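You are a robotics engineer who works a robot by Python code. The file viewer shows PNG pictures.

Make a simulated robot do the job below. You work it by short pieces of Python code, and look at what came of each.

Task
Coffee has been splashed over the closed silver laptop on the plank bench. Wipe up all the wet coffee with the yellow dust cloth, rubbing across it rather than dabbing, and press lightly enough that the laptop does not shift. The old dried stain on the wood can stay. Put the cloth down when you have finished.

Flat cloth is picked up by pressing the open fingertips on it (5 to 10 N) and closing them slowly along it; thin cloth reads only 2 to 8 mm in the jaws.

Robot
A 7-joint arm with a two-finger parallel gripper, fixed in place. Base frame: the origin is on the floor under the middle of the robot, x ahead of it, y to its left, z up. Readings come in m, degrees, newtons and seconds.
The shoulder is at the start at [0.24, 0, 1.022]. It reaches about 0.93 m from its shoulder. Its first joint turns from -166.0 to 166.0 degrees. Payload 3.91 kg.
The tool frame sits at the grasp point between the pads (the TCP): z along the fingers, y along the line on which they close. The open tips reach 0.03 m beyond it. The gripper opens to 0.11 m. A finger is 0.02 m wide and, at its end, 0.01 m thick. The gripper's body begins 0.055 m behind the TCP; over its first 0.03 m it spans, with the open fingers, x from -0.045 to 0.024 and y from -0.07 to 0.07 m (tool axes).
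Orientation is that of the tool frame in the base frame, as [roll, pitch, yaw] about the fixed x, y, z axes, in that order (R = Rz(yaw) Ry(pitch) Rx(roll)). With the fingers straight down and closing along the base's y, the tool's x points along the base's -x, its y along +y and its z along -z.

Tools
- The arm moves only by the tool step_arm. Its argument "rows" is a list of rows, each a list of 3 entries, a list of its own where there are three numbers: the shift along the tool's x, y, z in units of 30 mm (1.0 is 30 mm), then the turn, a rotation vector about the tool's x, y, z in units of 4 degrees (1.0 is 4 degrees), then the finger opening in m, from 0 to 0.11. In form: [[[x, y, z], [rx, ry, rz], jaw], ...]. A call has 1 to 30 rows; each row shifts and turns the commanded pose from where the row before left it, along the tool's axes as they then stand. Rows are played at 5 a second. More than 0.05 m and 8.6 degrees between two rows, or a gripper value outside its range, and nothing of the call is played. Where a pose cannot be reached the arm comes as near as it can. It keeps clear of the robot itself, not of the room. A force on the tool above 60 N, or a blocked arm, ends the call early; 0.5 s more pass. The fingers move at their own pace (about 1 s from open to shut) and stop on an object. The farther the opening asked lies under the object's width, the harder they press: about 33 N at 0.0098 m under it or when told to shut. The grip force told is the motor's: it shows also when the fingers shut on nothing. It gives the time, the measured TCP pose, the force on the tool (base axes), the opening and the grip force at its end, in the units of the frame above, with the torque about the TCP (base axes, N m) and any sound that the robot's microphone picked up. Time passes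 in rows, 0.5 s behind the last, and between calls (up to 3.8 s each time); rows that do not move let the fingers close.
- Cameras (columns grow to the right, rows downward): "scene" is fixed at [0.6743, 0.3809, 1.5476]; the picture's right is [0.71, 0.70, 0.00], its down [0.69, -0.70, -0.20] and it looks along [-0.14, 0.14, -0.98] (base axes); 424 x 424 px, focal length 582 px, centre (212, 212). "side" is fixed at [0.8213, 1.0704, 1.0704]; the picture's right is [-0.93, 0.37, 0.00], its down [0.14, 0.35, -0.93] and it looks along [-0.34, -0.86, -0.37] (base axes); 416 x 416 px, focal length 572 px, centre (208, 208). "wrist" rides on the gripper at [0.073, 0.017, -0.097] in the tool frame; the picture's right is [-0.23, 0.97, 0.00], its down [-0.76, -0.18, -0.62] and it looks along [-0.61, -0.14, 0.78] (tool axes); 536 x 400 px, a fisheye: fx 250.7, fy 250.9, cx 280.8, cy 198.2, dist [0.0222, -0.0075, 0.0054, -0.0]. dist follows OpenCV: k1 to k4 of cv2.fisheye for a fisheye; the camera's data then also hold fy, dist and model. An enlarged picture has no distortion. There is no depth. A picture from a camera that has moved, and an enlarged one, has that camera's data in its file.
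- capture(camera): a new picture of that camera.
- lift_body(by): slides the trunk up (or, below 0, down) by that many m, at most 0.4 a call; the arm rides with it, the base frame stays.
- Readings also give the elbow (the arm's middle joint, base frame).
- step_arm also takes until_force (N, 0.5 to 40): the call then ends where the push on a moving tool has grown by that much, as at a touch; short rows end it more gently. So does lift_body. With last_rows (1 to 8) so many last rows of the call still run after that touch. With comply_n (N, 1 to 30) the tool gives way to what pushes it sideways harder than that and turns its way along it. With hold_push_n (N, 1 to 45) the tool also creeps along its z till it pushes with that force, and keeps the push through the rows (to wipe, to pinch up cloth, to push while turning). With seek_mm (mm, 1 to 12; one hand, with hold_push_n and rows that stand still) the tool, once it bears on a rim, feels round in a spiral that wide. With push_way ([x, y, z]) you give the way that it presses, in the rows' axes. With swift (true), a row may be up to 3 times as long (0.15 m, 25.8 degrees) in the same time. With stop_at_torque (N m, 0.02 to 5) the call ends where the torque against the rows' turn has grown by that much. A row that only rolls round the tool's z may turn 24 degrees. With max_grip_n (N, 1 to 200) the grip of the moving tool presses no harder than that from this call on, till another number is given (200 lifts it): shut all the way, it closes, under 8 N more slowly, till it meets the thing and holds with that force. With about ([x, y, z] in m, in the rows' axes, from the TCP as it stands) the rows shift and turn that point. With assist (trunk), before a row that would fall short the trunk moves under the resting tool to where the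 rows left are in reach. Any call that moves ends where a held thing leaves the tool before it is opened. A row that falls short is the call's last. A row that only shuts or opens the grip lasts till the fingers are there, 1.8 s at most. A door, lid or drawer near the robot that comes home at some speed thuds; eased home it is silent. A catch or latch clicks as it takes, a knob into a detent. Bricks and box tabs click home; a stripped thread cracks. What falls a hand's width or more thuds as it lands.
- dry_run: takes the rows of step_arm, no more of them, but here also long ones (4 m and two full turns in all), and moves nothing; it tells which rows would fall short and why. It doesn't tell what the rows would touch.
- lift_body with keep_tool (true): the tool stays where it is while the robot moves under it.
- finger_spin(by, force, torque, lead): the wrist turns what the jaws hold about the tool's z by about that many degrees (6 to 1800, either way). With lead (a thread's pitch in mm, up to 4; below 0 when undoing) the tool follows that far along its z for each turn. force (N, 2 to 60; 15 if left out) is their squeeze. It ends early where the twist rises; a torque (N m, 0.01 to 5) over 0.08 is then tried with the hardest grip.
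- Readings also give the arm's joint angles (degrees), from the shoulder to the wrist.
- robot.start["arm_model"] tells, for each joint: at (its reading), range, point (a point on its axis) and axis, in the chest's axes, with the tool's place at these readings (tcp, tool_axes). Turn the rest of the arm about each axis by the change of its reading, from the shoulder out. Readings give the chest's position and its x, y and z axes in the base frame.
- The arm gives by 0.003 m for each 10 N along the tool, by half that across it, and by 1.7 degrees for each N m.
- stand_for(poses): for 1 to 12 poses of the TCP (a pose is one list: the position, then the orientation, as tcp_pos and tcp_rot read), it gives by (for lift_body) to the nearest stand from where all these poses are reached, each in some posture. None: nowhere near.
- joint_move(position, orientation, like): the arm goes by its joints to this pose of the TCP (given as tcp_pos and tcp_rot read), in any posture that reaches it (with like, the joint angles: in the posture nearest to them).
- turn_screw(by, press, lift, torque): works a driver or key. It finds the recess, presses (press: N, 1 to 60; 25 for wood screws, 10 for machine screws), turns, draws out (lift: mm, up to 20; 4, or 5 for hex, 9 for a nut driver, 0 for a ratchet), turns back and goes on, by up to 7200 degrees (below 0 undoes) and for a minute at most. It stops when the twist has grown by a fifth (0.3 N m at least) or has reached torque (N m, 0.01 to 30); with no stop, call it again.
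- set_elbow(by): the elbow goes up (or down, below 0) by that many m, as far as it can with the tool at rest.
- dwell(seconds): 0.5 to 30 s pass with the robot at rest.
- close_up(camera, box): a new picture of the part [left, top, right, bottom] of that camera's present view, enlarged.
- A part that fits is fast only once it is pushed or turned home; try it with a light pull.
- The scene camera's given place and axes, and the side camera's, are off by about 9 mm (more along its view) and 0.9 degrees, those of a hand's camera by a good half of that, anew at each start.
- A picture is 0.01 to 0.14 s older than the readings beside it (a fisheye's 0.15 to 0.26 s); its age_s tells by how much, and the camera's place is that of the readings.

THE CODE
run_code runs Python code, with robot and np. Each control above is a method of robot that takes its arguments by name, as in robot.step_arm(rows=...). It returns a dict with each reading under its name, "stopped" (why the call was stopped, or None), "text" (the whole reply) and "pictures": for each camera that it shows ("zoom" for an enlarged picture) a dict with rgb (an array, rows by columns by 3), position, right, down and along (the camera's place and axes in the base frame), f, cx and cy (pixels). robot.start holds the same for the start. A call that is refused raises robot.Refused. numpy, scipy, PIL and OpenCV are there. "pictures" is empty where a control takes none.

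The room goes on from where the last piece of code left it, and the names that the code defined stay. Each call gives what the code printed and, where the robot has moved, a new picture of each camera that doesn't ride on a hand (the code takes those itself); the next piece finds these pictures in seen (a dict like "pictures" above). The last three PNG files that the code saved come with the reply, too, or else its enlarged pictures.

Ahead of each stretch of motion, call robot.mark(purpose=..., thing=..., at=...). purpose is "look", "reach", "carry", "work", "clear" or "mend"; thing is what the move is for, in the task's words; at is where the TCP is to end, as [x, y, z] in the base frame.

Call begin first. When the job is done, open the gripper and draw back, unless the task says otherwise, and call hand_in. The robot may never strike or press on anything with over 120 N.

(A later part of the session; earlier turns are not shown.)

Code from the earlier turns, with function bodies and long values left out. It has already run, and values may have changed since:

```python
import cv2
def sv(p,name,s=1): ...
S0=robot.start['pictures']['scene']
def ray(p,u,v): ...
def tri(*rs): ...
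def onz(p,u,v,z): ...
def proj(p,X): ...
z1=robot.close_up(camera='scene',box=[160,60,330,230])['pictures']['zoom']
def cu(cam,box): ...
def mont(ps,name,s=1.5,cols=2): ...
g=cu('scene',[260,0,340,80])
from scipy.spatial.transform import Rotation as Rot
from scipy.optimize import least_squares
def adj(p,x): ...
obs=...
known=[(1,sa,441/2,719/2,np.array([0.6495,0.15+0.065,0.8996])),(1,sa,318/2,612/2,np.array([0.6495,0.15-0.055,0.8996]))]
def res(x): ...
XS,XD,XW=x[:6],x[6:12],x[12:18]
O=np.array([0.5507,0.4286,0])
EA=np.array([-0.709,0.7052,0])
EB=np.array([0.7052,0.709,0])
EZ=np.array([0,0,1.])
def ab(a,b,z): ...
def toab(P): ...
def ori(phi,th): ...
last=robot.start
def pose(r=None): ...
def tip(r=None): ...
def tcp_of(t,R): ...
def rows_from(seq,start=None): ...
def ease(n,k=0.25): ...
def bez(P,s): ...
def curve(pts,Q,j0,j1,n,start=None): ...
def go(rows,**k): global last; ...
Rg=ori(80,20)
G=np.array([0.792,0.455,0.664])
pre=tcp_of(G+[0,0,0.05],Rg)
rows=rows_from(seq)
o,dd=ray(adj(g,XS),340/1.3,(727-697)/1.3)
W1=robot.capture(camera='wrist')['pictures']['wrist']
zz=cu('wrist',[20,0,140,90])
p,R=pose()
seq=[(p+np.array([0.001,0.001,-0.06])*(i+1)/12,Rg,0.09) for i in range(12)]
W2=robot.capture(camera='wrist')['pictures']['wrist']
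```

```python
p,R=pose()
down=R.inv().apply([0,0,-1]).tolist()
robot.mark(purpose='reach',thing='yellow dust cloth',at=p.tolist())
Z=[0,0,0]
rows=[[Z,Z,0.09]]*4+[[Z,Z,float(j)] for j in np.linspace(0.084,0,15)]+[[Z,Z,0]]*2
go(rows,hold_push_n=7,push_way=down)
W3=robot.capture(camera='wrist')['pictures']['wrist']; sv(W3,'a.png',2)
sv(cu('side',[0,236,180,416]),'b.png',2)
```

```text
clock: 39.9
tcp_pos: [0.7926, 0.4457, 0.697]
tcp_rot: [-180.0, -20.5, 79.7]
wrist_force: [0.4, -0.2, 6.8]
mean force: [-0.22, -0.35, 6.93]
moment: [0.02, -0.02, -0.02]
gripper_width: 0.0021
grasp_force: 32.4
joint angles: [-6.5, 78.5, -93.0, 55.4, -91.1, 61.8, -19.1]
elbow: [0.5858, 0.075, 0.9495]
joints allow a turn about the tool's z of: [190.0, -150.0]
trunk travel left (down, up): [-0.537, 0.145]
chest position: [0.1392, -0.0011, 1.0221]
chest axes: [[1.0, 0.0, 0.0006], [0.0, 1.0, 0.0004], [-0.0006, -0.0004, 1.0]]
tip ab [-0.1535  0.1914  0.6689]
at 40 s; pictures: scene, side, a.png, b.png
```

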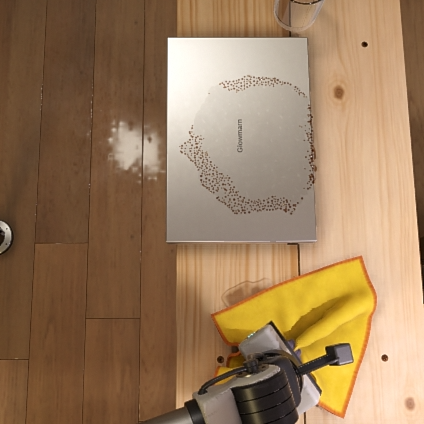

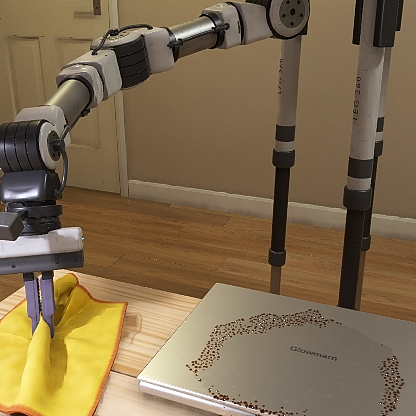

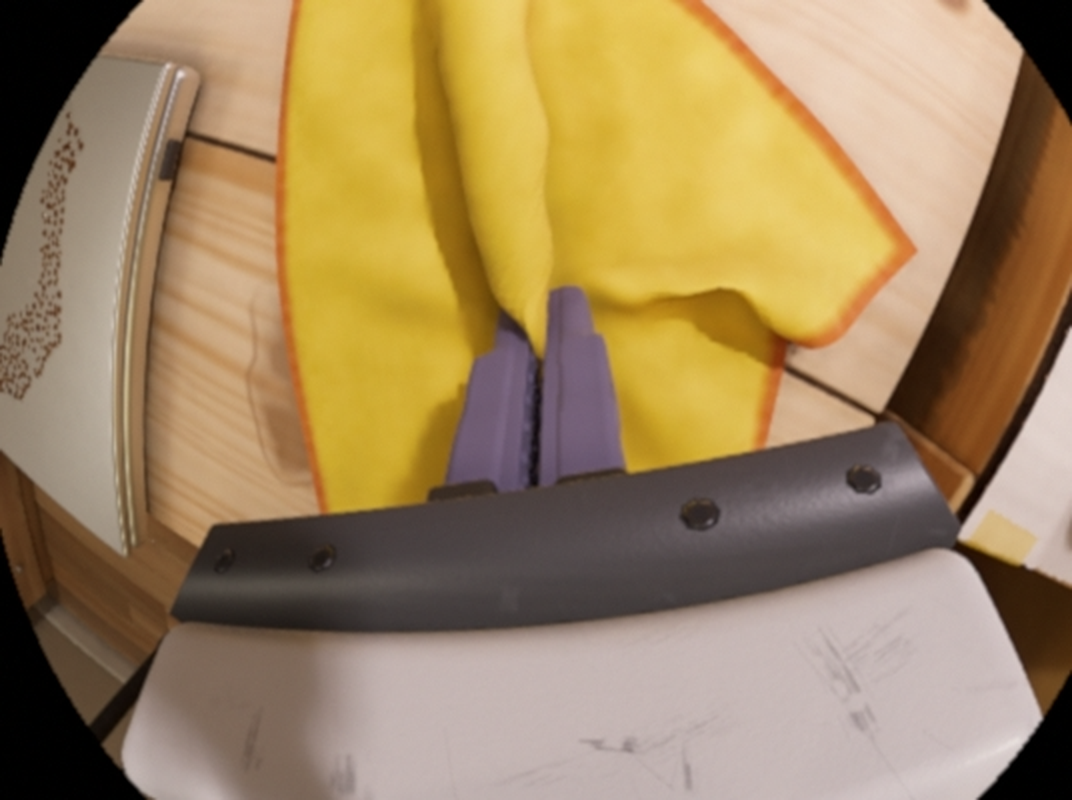

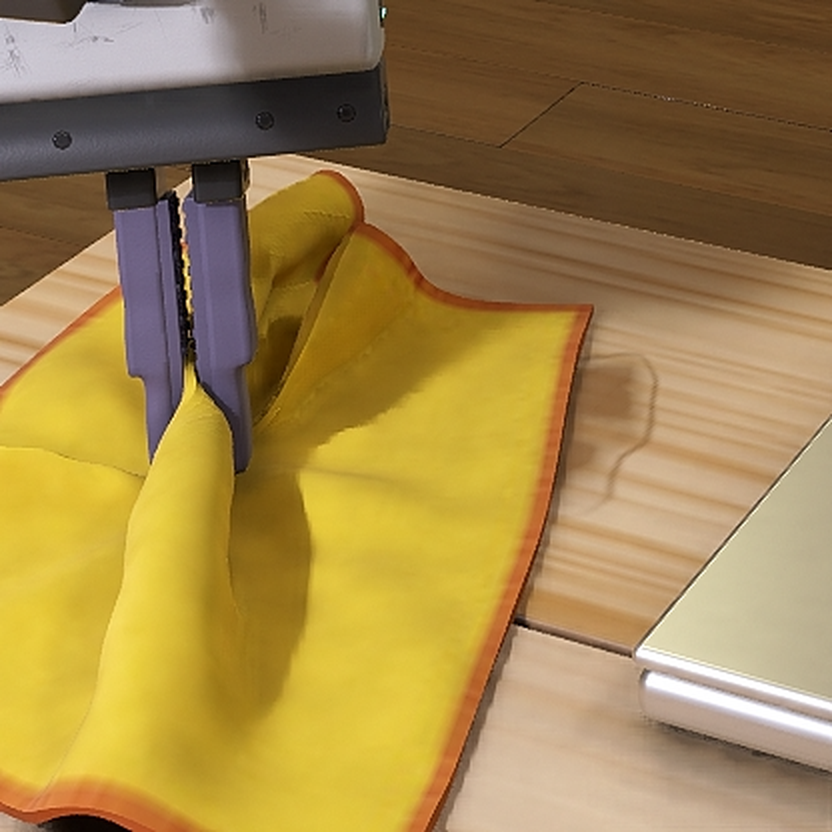

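```python
Rw=ori(68,32)
tgt=tcp_of(ab(0.03,0.17,0.83),Rw)
robot.mark(purpose='carry',thing='yellow dust cloth',at=tcp_of(ab(0.06,0.17,0.695),Rw).tolist())
p,R=pose()
seq=curve([p+[0,0,0.12],(p+tgt)/2+[0,0,0.09],tgt],Rw,0,0,14)
go(rows_from(seq))
W4=robot.capture(camera='wrist')['pictures']['wrist']; sv(W4,'a.png',2)
sv(cu('side',[0,116,300,416]),'b.png',2)
```

```text
clock: 43.2
tcp_pos: [0.6415, 0.5548, 0.8484]
tcp_rot: [179.7, -31.5, 68.7]
wrist_force: [-0.1, 0.4, 0.2]
moment: [0.03, 0.05, 0.03]
gripper_width: 0.0021
grasp_force: 32.9
joint angles: [-9.3, 91.7, -91.5, 84.5, -103.2, 60.6, 29.3]
elbow: [0.5881, 0.0934, 1.034]
joints allow a turn about the tool's z of: [180.0, -200.0]
trunk travel left (down, up): [-0.537, 0.145]
chest position: [0.1396, -0.0008, 1.022]
chest axes: [[1.0, 0.0, 0.0], [0.0, 1.0, 0.0], [0.0, 0.0, 1.0]]
tip ab [0.0307 0.1679 0.8228]
at 44 s; pictures: scene, side, a.png, b.png
```

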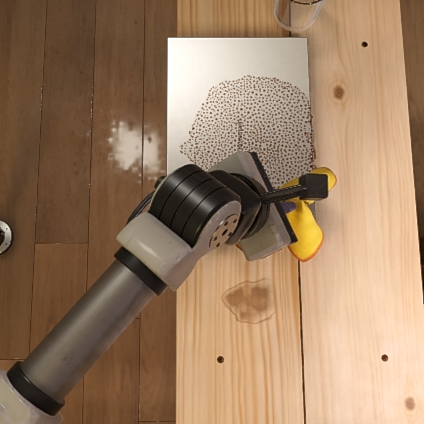

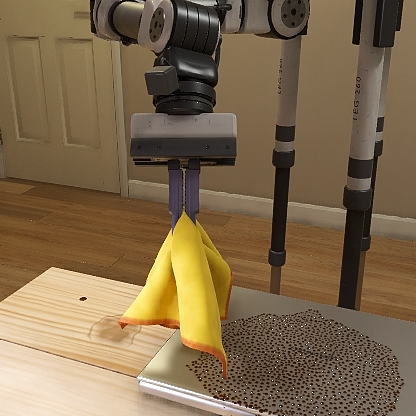

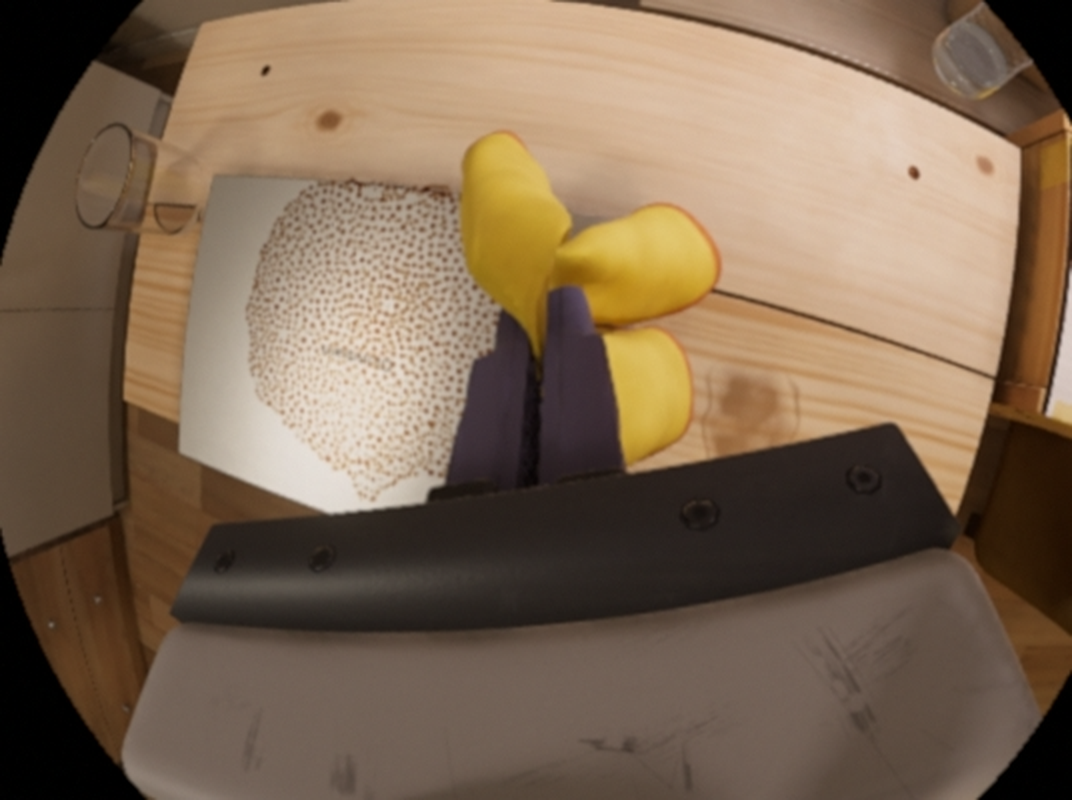

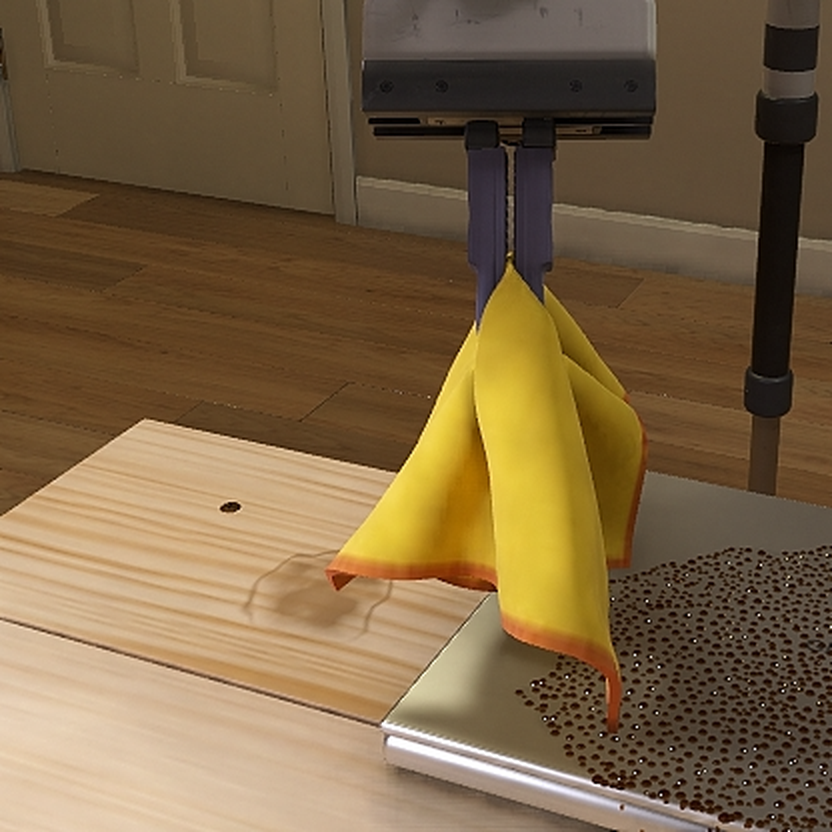

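```python
def rect(p,z=0.687,ar=(-0.06,0.40),br=(-0.04,0.30),s=0.0005,grid=True):
    A,B=np.meshgrid(np.arange(ar[1],ar[0],-s),np.arange(br[1],br[0],-s))
    X=O+A[...,None]*EA+B[...,None]*EB+z*EZ
    uv=proj(p,X).astype(np.float32)-0.5
    im=cv2.remap(p['rgb'],uv[...,0],uv[...,1],cv2.INTER_CUBIC)
    if grid:
        for a in np.arange(np.ceil(ar[0]/0.05)*0.05,ar[1],0.05):
            c=int((ar[1]-a)/s); cv2.line(im,(c,0),(c,12),(255,0,0),1); cv2.putText(im,'%.2f'%a,(c-14,25),0,0.4,(255,0,0))
        for b in np.arange(np.ceil(br[0]/0.05)*0.05,br[1],0.05):
            c=int((br[1]-b)/s); cv2.line(im,(0,c),(12,c),(255,0,0),1); cv2.putText(im,'%.2f'%b,(14,c+4),0,0.4,(255,0,0))
    return im
wz=cu('wrist',[80,60,280,260]); sv(rect(wz),'a.png')
wz2=cu('wrist',[155,55,245,135]); sv(wz2,'b.png',1.6)
sv(rect(adj(z1,XS)),'c.png')
```

```text
at 49 s; pictures: a.png, b.png, c.png
```

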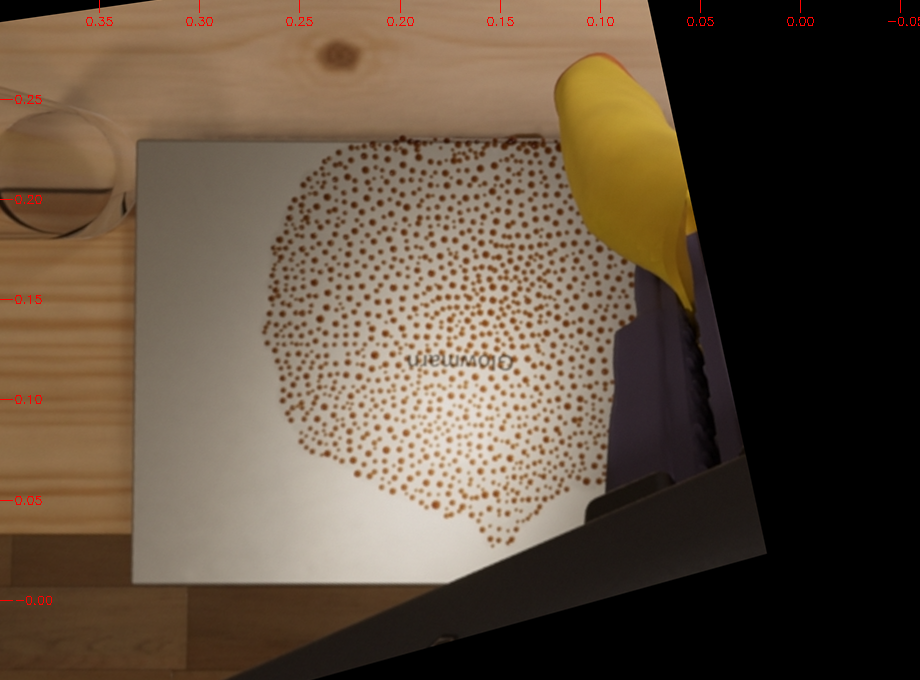

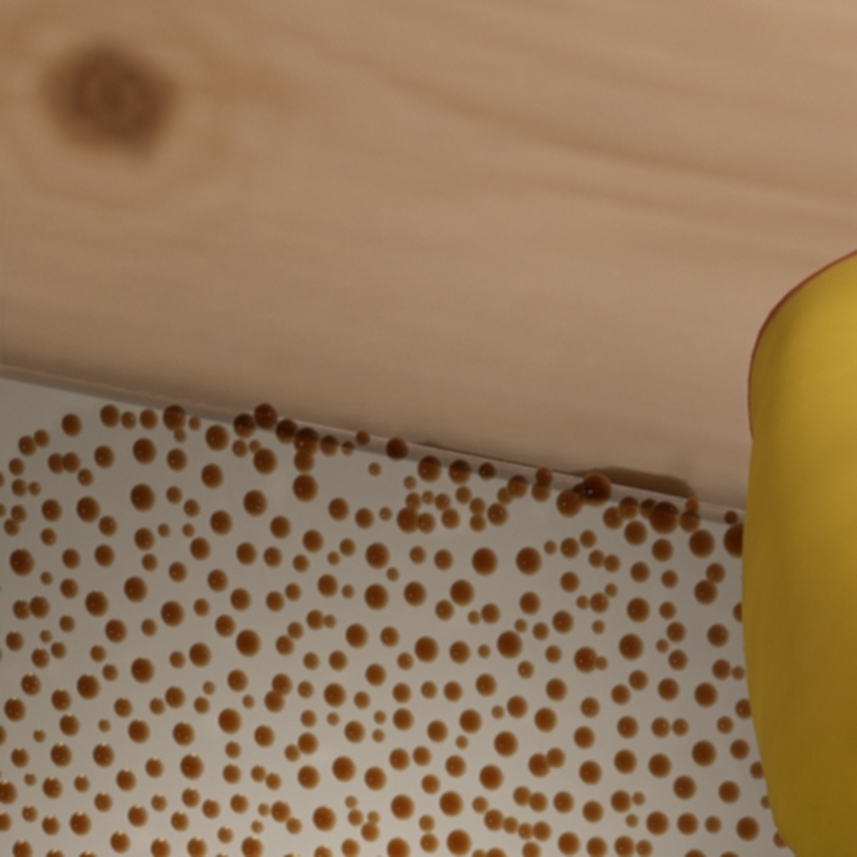

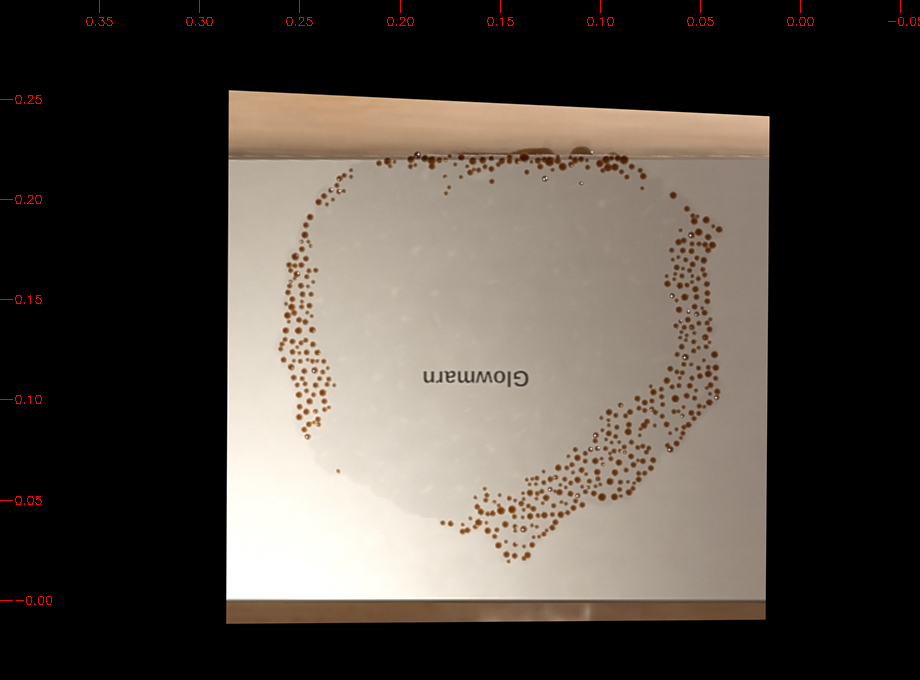

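```python
def adjw(p,x):
    C=np.stack([p['right'],p['down'],p['along']],1)
    return adj(p,np.concatenate([C@x[:3],C@x[3:]]))
def AD(c,p,x): return (adjw if c==2 else adj)(p,x[6*c:6*c+6])
ob={k:list(v) for k,v in obs.items()}
def add(n,c,p,u,v,s): ob.setdefault(n,[]).append((c,p,u/s,v/s))
for n,u,v in[('ln',175,505),('c1',265,440),('c3',905,96),('hole',735,7),('k2',890,30)]: add(n,2,W1,u,v,2)
for n,u,v in[('lf',683,674),('d1',531,749),('d2',453,648)]: add(n,2,zz,u,v,1.6)
for n,u,v in[('lf',168,58),('ln',122,550),('c1',209,485),('c3',971,71)]: add(n,2,W2,u,v,2)
for n,u,v in[('fl',215,176),('nl',180,452),('hole',914,173),('k2',985,164),('h2',265,70),('k1',329,120)]: add(n,2,W4,u,v,2)
for n,u,v in[('fl',769,95),('nl',419,94),('h2',911,111),('k1',847,230),('k2',1023,1008)]: add(n,0,S0,u,v,2.5)
names=list(ob)
def res(x):
    r=[]
    for i,n in enumerate(names):
        X=x[18+3*i:21+3*i]
        for c,p,u,v in ob[n]:
            o,d=ray(AD(c,p,x),u,v); e=(X-o)/np.linalg.norm(X-o); r+=list((e-d)/(0.003 if c==2 else 0.001))
    for c,p,u,v,X in known: r+=list((proj(AD(c,p,x),X)-[u,v])/p['f']/0.002)
    for c,s in enumerate((1,1,0.55)):
        r+=list(x[6*c:6*c+3]/(0.008*s))+list(x[6*c+3:6*c+6]/np.radians(0.7*s))
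    zf=lambda n:x[20+3*names.index(n)]
    r+=[(zf(n)-zf('d1'))/0.001 for n in('ln','lf','d2','d3','fl','nl')]+[(zf(n)-0.666)/0.0015 for n in('c1','c2','c3')]+[(zf(n)-zf('k1'))/0.001 for n in('k2','h2','hole')]
    return np.array(r)
x0=np.concatenate([np.zeros(18)]+[tri(*[ray(p,u,v) for c,p,u,v in ob[n]])[0] for n in names])
sol=least_squares(res,x0,loss='soft_l1');XC=x=sol.x;print(sol.cost,len(sol.fun))
for c in range(3): print(x[6*c:6*c+3],np.degrees(x[6*c+3:6*c+6]))
for i,n in enumerate(names): print(n,toab(x[18+3*i:21+3*i]))
```

```text
15.342412231226941 172
[ 0.0029  0.0063 -0.0084] [ 0.3666 -0.9094 -0.0837]
[0.0054 0.0177 0.0042] [-0.5676 -0.0993 -0.5084]
[ 0.0028  0.0022 -0.0011] [ 0.2605  0.2431 -0.1601]
ln [0.0045 0.0079 0.6854]
lf [0.0031 0.2302 0.6853]
c1 [-0.0406  0.0661  0.6655]
c2 [-0.0091  0.3094  0.666 ]
c3 [-0.2479  0.3315  0.6667]
hole [-0.1677  0.3268  0.663 ]
d1 [0.0446 0.1942 0.6856]
d2 [0.0678 0.2114 0.6857]
d3 [0.2358 0.0729 0.6855]
k2 [-0.2319  0.3582  0.663 ]
fl [0.3288 0.2301 0.6856]
nl [0.3302 0.0082 0.6856]
h2 [0.3293 0.3276 0.6632]
k1 [0.2467 0.2813 0.6631]
at 49 s; pictures: none, as the robot has not moved
```

```python
O=O+0.004*EA+0.008*EB
def fix(cam,p): return AD({'scene':0,'side':1,'wrist':2}[cam],p,XC)
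t1=ab(0.035,0.200,0.715)
robot.mark(purpose='carry',thing='yellow dust cloth',at=tcp_of(ab(0.035,0.2,0.694),Rw).tolist())
go(rows_from(curve([tcp_of(t1,Rw)],Rw,0,0,9)))
p,R=pose()
go(rows_from([(p+np.array([0,0,-0.003])*(i+1),Rw,0) for i in range(9)]),until_force=2.5)
def look(name='a.png'):
    w=robot.capture(camera='wrist')['pictures']['wrist']; sv(w,name,2); return w
W5=look(); sv(cu('side',[60,156,320,416]),'b.png',2)
```

```text
clock: 51.0
tcp_pos: [0.6642, 0.5885, 0.742]
tcp_rot: [-179.9, -32.0, 67.6]
wrist_force: [0.0, -0.1, -0.6]
moment: [-0.02, 0.02, 0.04]
gripper_width: 0.0021
grasp_force: 32.6
joint angles: [-16.2, 82.7, -96.5, 70.5, -107.9, 51.8, 25.3]
elbow: [0.574, 0.1349, 0.9702]
joints allow a turn about the tool's z of: [170.0, -200.0]
trunk travel left (down, up): [-0.537, 0.145]
chest position: [0.1396, -0.0008, 1.022]
chest axes: [[1.0, 0.0, 0.0], [0.0, 1.0, 0.0], [0.0, 0.0, 1.0]]
tip ab [0.0344 0.2001 0.7166]
clock: 53.5
tcp_pos: [0.6642, 0.5887, 0.7216]
tcp_rot: [-180.0, -31.9, 68.2]
wrist_force: [0.8, 0.1, 1.2]
moment: [-0.01, 0.01, 0.0]
gripper_width: 0.0021
grasp_force: 32.9
joint angles: [-16.8, 80.9, -97.3, 69.0, -108.6, 50.1, 24.2]
elbow: [0.5688, 0.1338, 0.9604]
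joints allow a turn about the tool's z of: [160.0, -200.0]
trunk travel left (down, up): [-0.537, 0.145]
chest position: [0.1395, -0.0008, 1.022]
chest axes: [[1.0, 0.0, 0.0001], [0.0, 1.0, 0.0001], [-0.0001, -0.0001, 1.0]]
stopped in row 9: the force on the tool changed by as much as was asked; the commanded pose now lies on the row's line, as far along as the tool got
tip ab [0.0346 0.2001 0.6961]
at 54 s; pictures: scene, side, a.png, b.png
```

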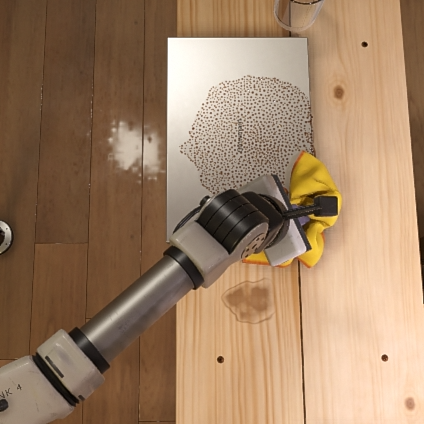

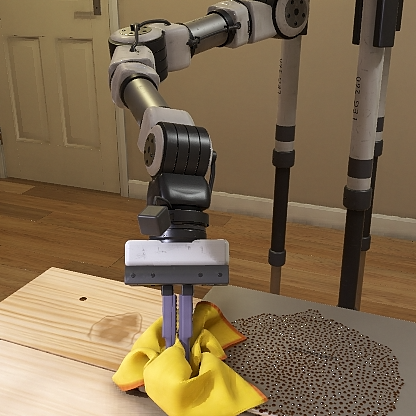

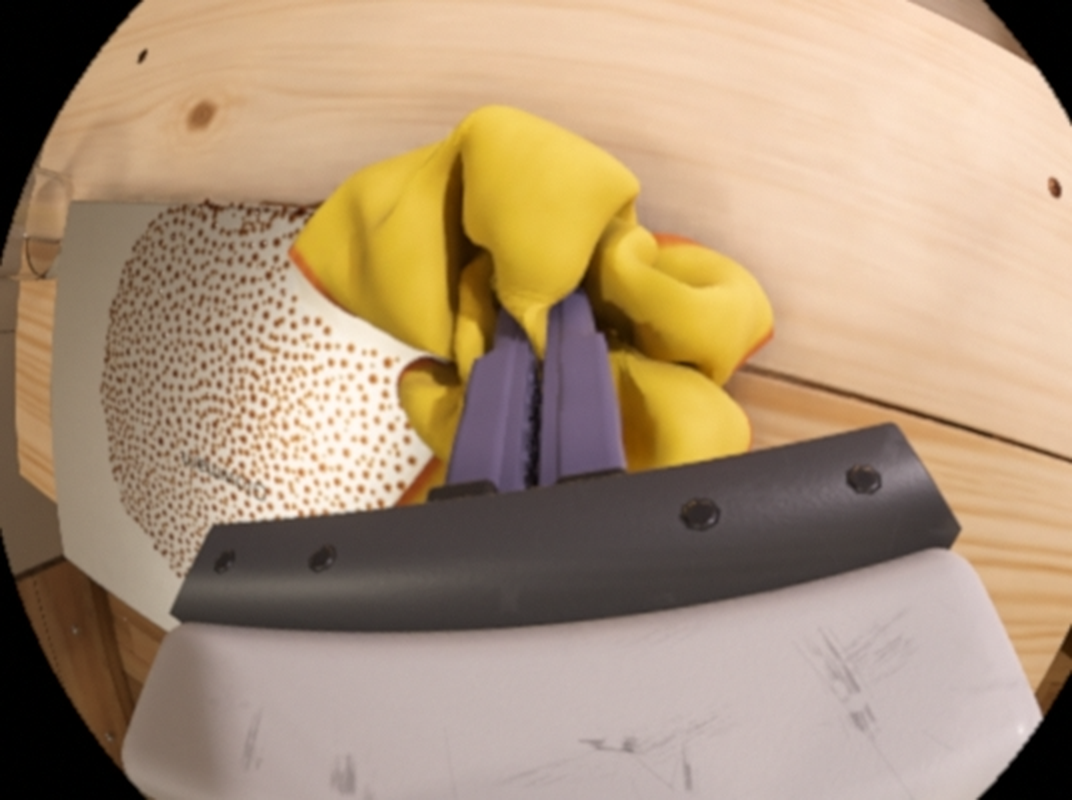

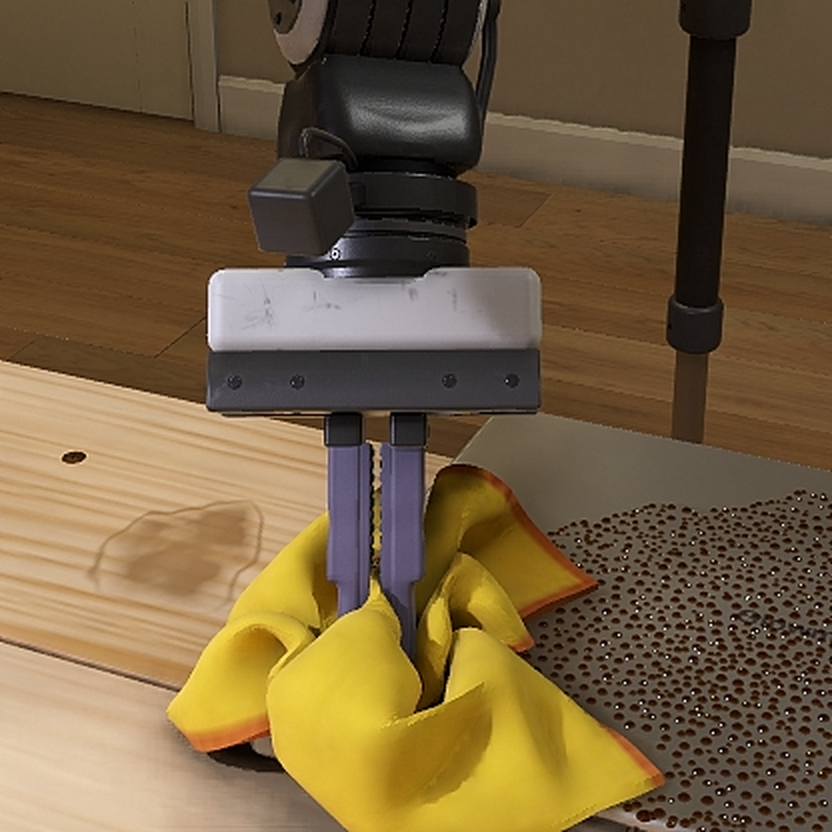

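```python
def polyrows(pts,step=0.016,R=None,first_slow=True):
    # level path through (a,b) points from the present tip
    R=R or pose()[1]
    P=np.array([toab(tip())[:2]]+[list(q) for q in pts]); rows=[]
    for i in range(len(P)-1):
        dl=P[i+1]-P[i]; n=max(1,int(np.ceil(np.linalg.norm(dl)/step)))
        v=R.inv().apply(dl[0]*EA+dl[1]*EB)/n/0.03
        rows+=[[v.tolist(),[0,0,0],0]]*n
    return rows
def wipe(pts,N=3,step=0.016,R=None,thing='wet coffee on the laptop'):
    R=R or Rw
    rows=polyrows(pts,step,R); print(len(rows),'rows')
    robot.mark(purpose='work',thing=thing,at=tcp_of(ab(*pts[-1],tip()[2]),R).tolist())
    return go(rows,hold_push_n=N,push_way=R.inv().apply([0,0,-1]).tolist())
pts=[(0.08,0.21),(0.21,0.21),(0.238,0.195)]
print(robot.dry_run(rows=polyrows(pts,0.012,Rw))['text'])
wipe(pts,3,0.012)
W6=look(); sv(rect(fix('scene',cu('scene',[130,20,380,270])),0.6855),'b.png')
```

```text
every row is in reach
18 rows
clock: 58.0
tcp_pos: [0.5155, 0.728, 0.7202]
tcp_rot: [-179.9, -31.9, 68.3]
wrist_force: [1.7, 0.0, 1.8]
moment: [0.01, -0.05, 0.03]
gripper_width: 0.0021
grasp_force: 33.4
joint angles: [-44.0, 80.8, -95.9, 50.2, -110.9, 51.8, 34.3]
elbow: [0.4733, 0.272, 0.9611]
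joints allow a turn about the tool's z of: [140.0, -210.0]
trunk travel left (down, up): [-0.537, 0.145]
chest position: [0.1395, -0.001, 1.022]
chest axes: [[1.0, 0.0, 0.0001], [0.0, 1.0, 0.0002], [-0.0001, -0.0002, 1.0]]
tip ab [0.2384 0.194  0.6947]
at 59 s; pictures: scene, side, a.png, b.png
```

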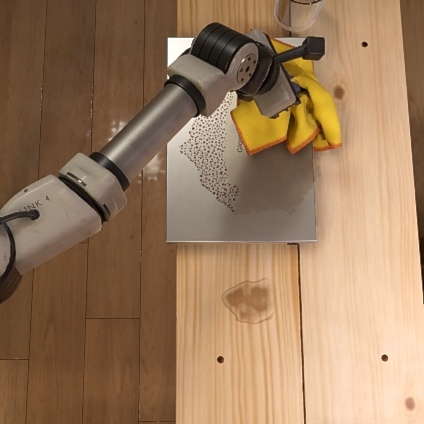

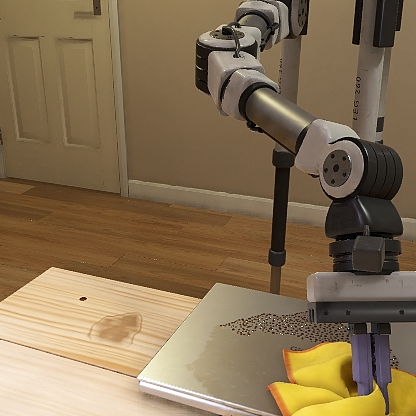

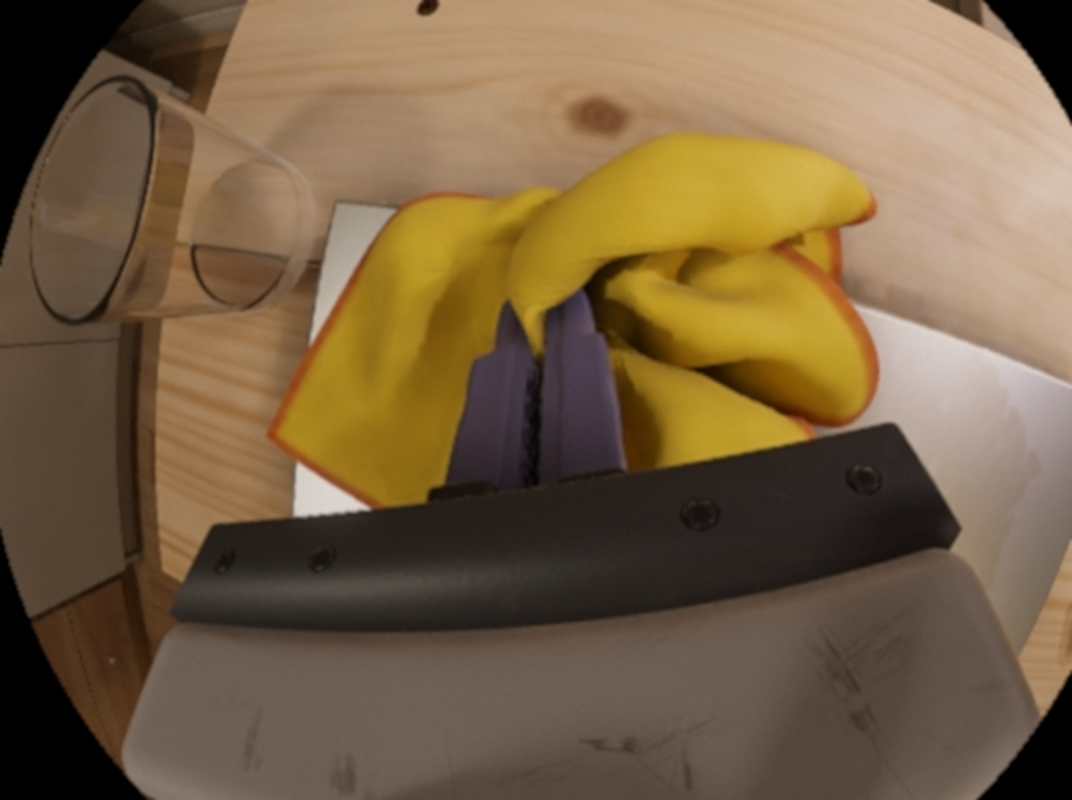

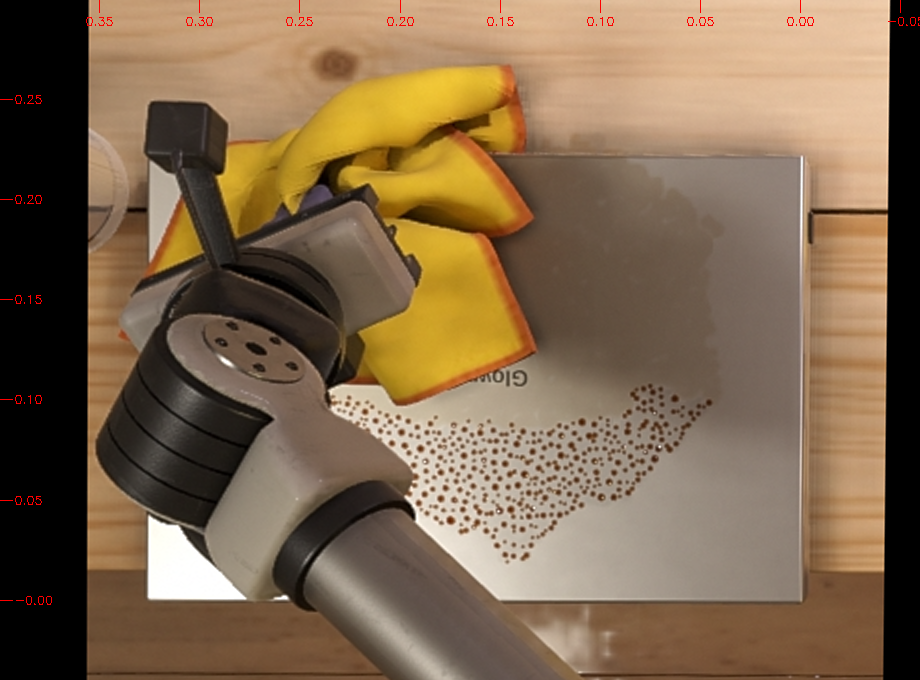

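```python
A1=cu('scene',[250,140,330,220]); B1=cu('side',[170,320,266,416])
wipe([(0.252,0.18),(0.24,0.17),(0.045,0.17),(0.032,0.152)],3,0.015)
wipe([(0.045,0.135),(0.25,0.135),(0.262,0.118)],3,0.015)
A2=cu('scene',[250,140,330,220]); B2=cu('side',[170,320,266,416])
mont([A1,B1,A2,B2],'c.png',1.3)
W7=look(); sv(rect(fix('scene',cu('scene',[130,20,380,270])),0.6855),'b.png')
```

```text
20 rows
clock: 63.4
tcp_pos: [0.6308, 0.5529, 0.7202]
tcp_rot: [-179.9, -31.9, 68.3]
wrist_force: [0.5, 0.3, 3.3]
moment: [0.01, -0.04, 0.07]
gripper_width: 0.0021
grasp_force: 33.4
joint angles: [-10.3, 82.3, -100.3, 82.8, -113.9, 50.9, 33.8]
elbow: [0.5844, 0.0973, 0.9665]
joints allow a turn about the tool's z of: [170.0, -210.0]
trunk travel left (down, up): [-0.537, 0.145]
chest position: [0.1394, -0.0009, 1.0221]
chest axes: [[1.0, 0.0, 0.0003], [0.0, 1.0, 0.0001], [-0.0003, -0.0001, 1.0]]
tip ab [0.0331 0.1512 0.6947]
18 rows
clock: 67.5
tcp_pos: [0.4455, 0.6898, 0.7201]
tcp_rot: [180.0, -31.9, 68.4]
wrist_force: [-0.7, 1.4, 3.0]
moment: [0.03, -0.01, 0.06]
gripper_width: 0.0021
grasp_force: 33.2
joint angles: [-38.0, 80.9, -97.6, 71.5, -121.3, 57.8, 51.7]
elbow: [0.5007, 0.2491, 0.9626]
joints allow a turn about the tool's z of: [150.0, -230.0]
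trunk travel left (down, up): [-0.537, 0.145]
chest position: [0.1395, -0.0009, 1.022]
chest axes: [[1.0, 0.0, 0.0001], [0.0, 1.0, 0.0002], [-0.0001, -0.0002, 1.0]]
tip ab [0.261  0.1176 0.6946]
at 68 s; pictures: scene, side, c.png, a.png, b.png
```

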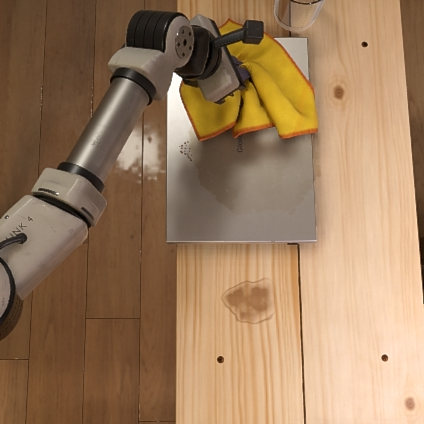

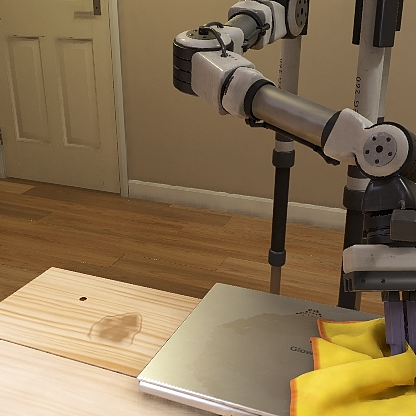

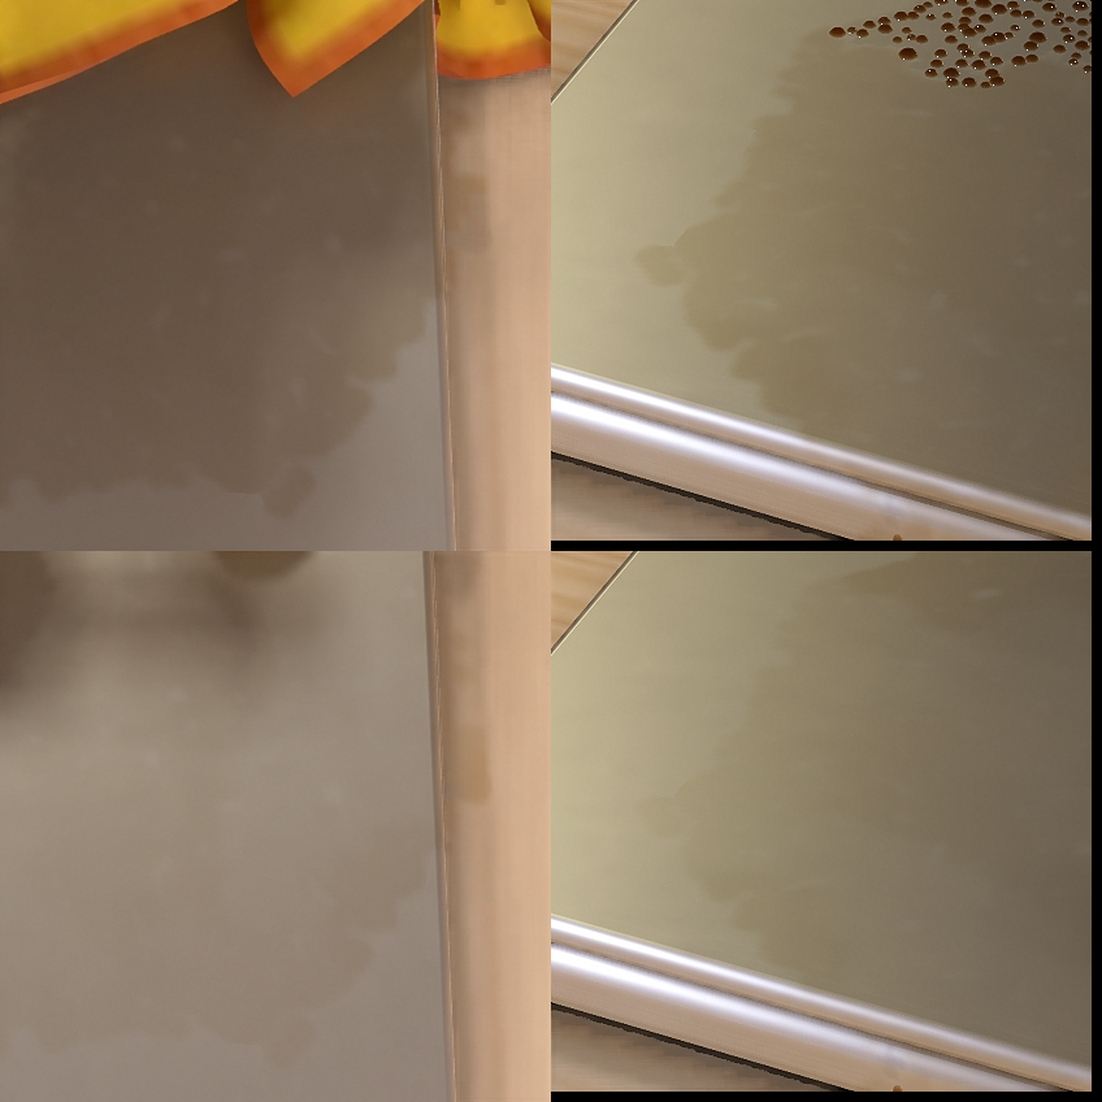

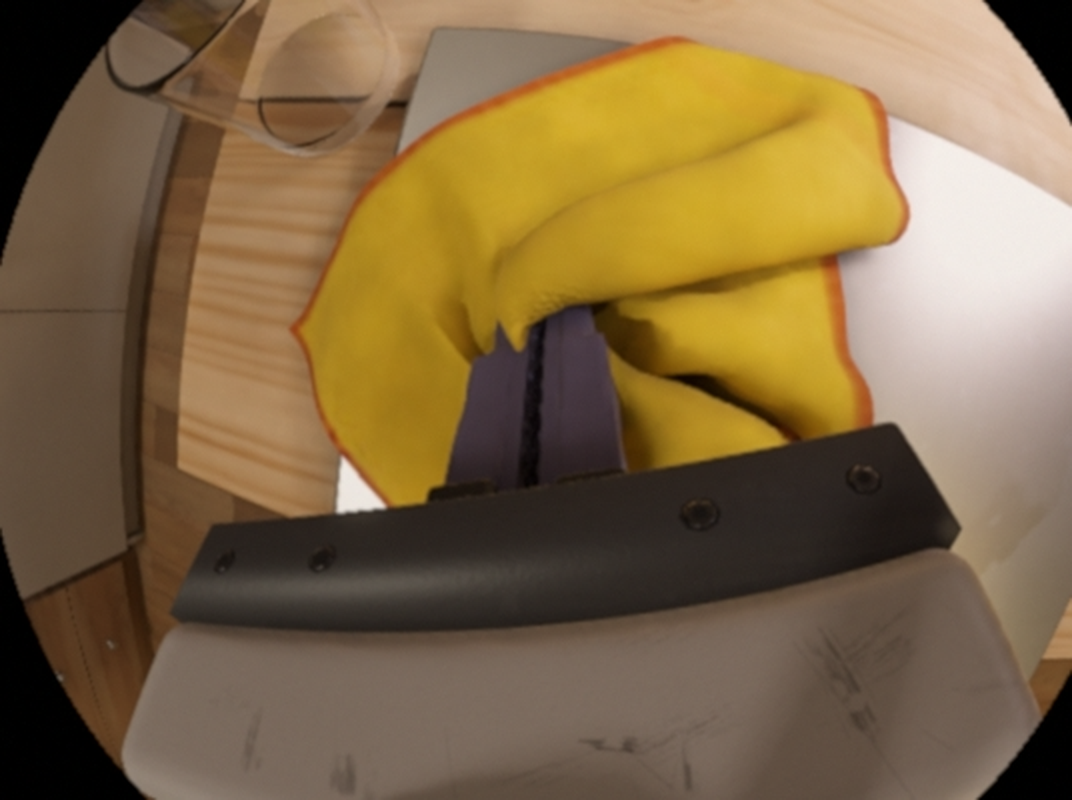

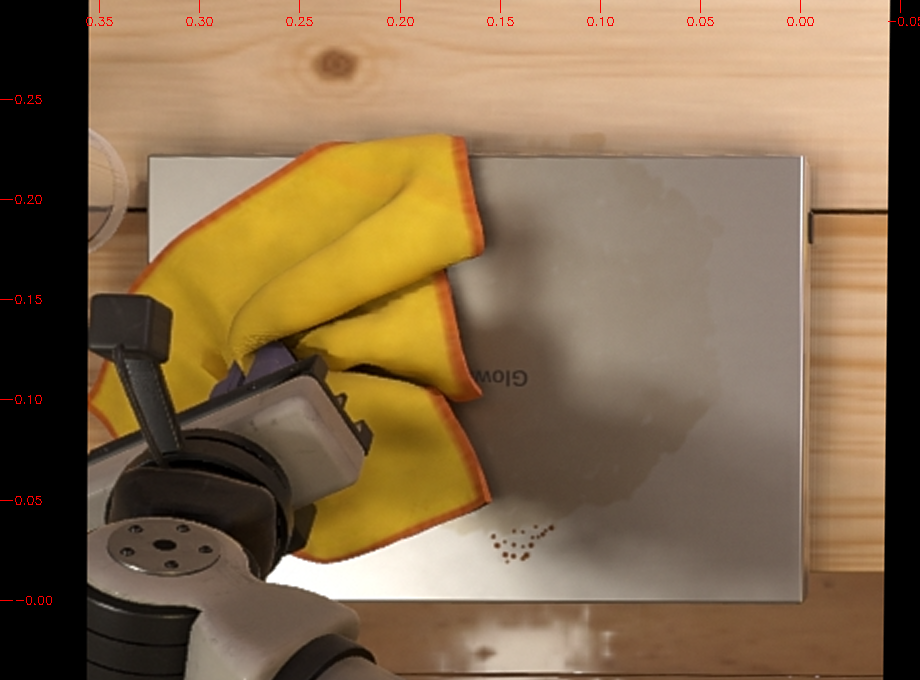

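```python
G1=cu('wrist',[220,120,330,230])
wipe([(0.25,0.10),(0.045,0.10),(0.036,0.084)],3,0.015)
G2=cu('wrist',[220,120,330,230]); G3=cu('side',[150,230,290,370]); R1=rect(fix('scene',cu('scene',[130,20,380,270])),0.6855)
G4=cu('scene',[230,55,340,165])
mont([G1,G2,G3,G4],'c.png',1.1); sv(R1,'b.png'); W8=look()
```

```text
18 rows
clock: 71.7
tcp_pos: [0.5814, 0.5089, 0.7209]
tcp_rot: [-179.9, -31.9, 68.3]
wrist_force: [0.3, 1.0, 3.8]
moment: [0.02, -0.05, 0.04]
gripper_width: 0.0021
grasp_force: 33.3
joint angles: [-3.6, 82.3, -102.1, 98.6, -121.8, 54.4, 44.7]
elbow: [0.5916, 0.0576, 0.968]
joints allow a turn about the tool's z of: [170.0, -250.0]
trunk travel left (down, up): [-0.537, 0.145]
chest position: [0.1394, -0.0009, 1.0221]
chest axes: [[1.0, 0.0, 0.0002], [0.0, 1.0, 0.0001], [-0.0002, -0.0001, 1.0]]
tip ab [0.0371 0.0851 0.6954]
at 72 s; pictures: scene, side, c.png, b.png, a.png
```

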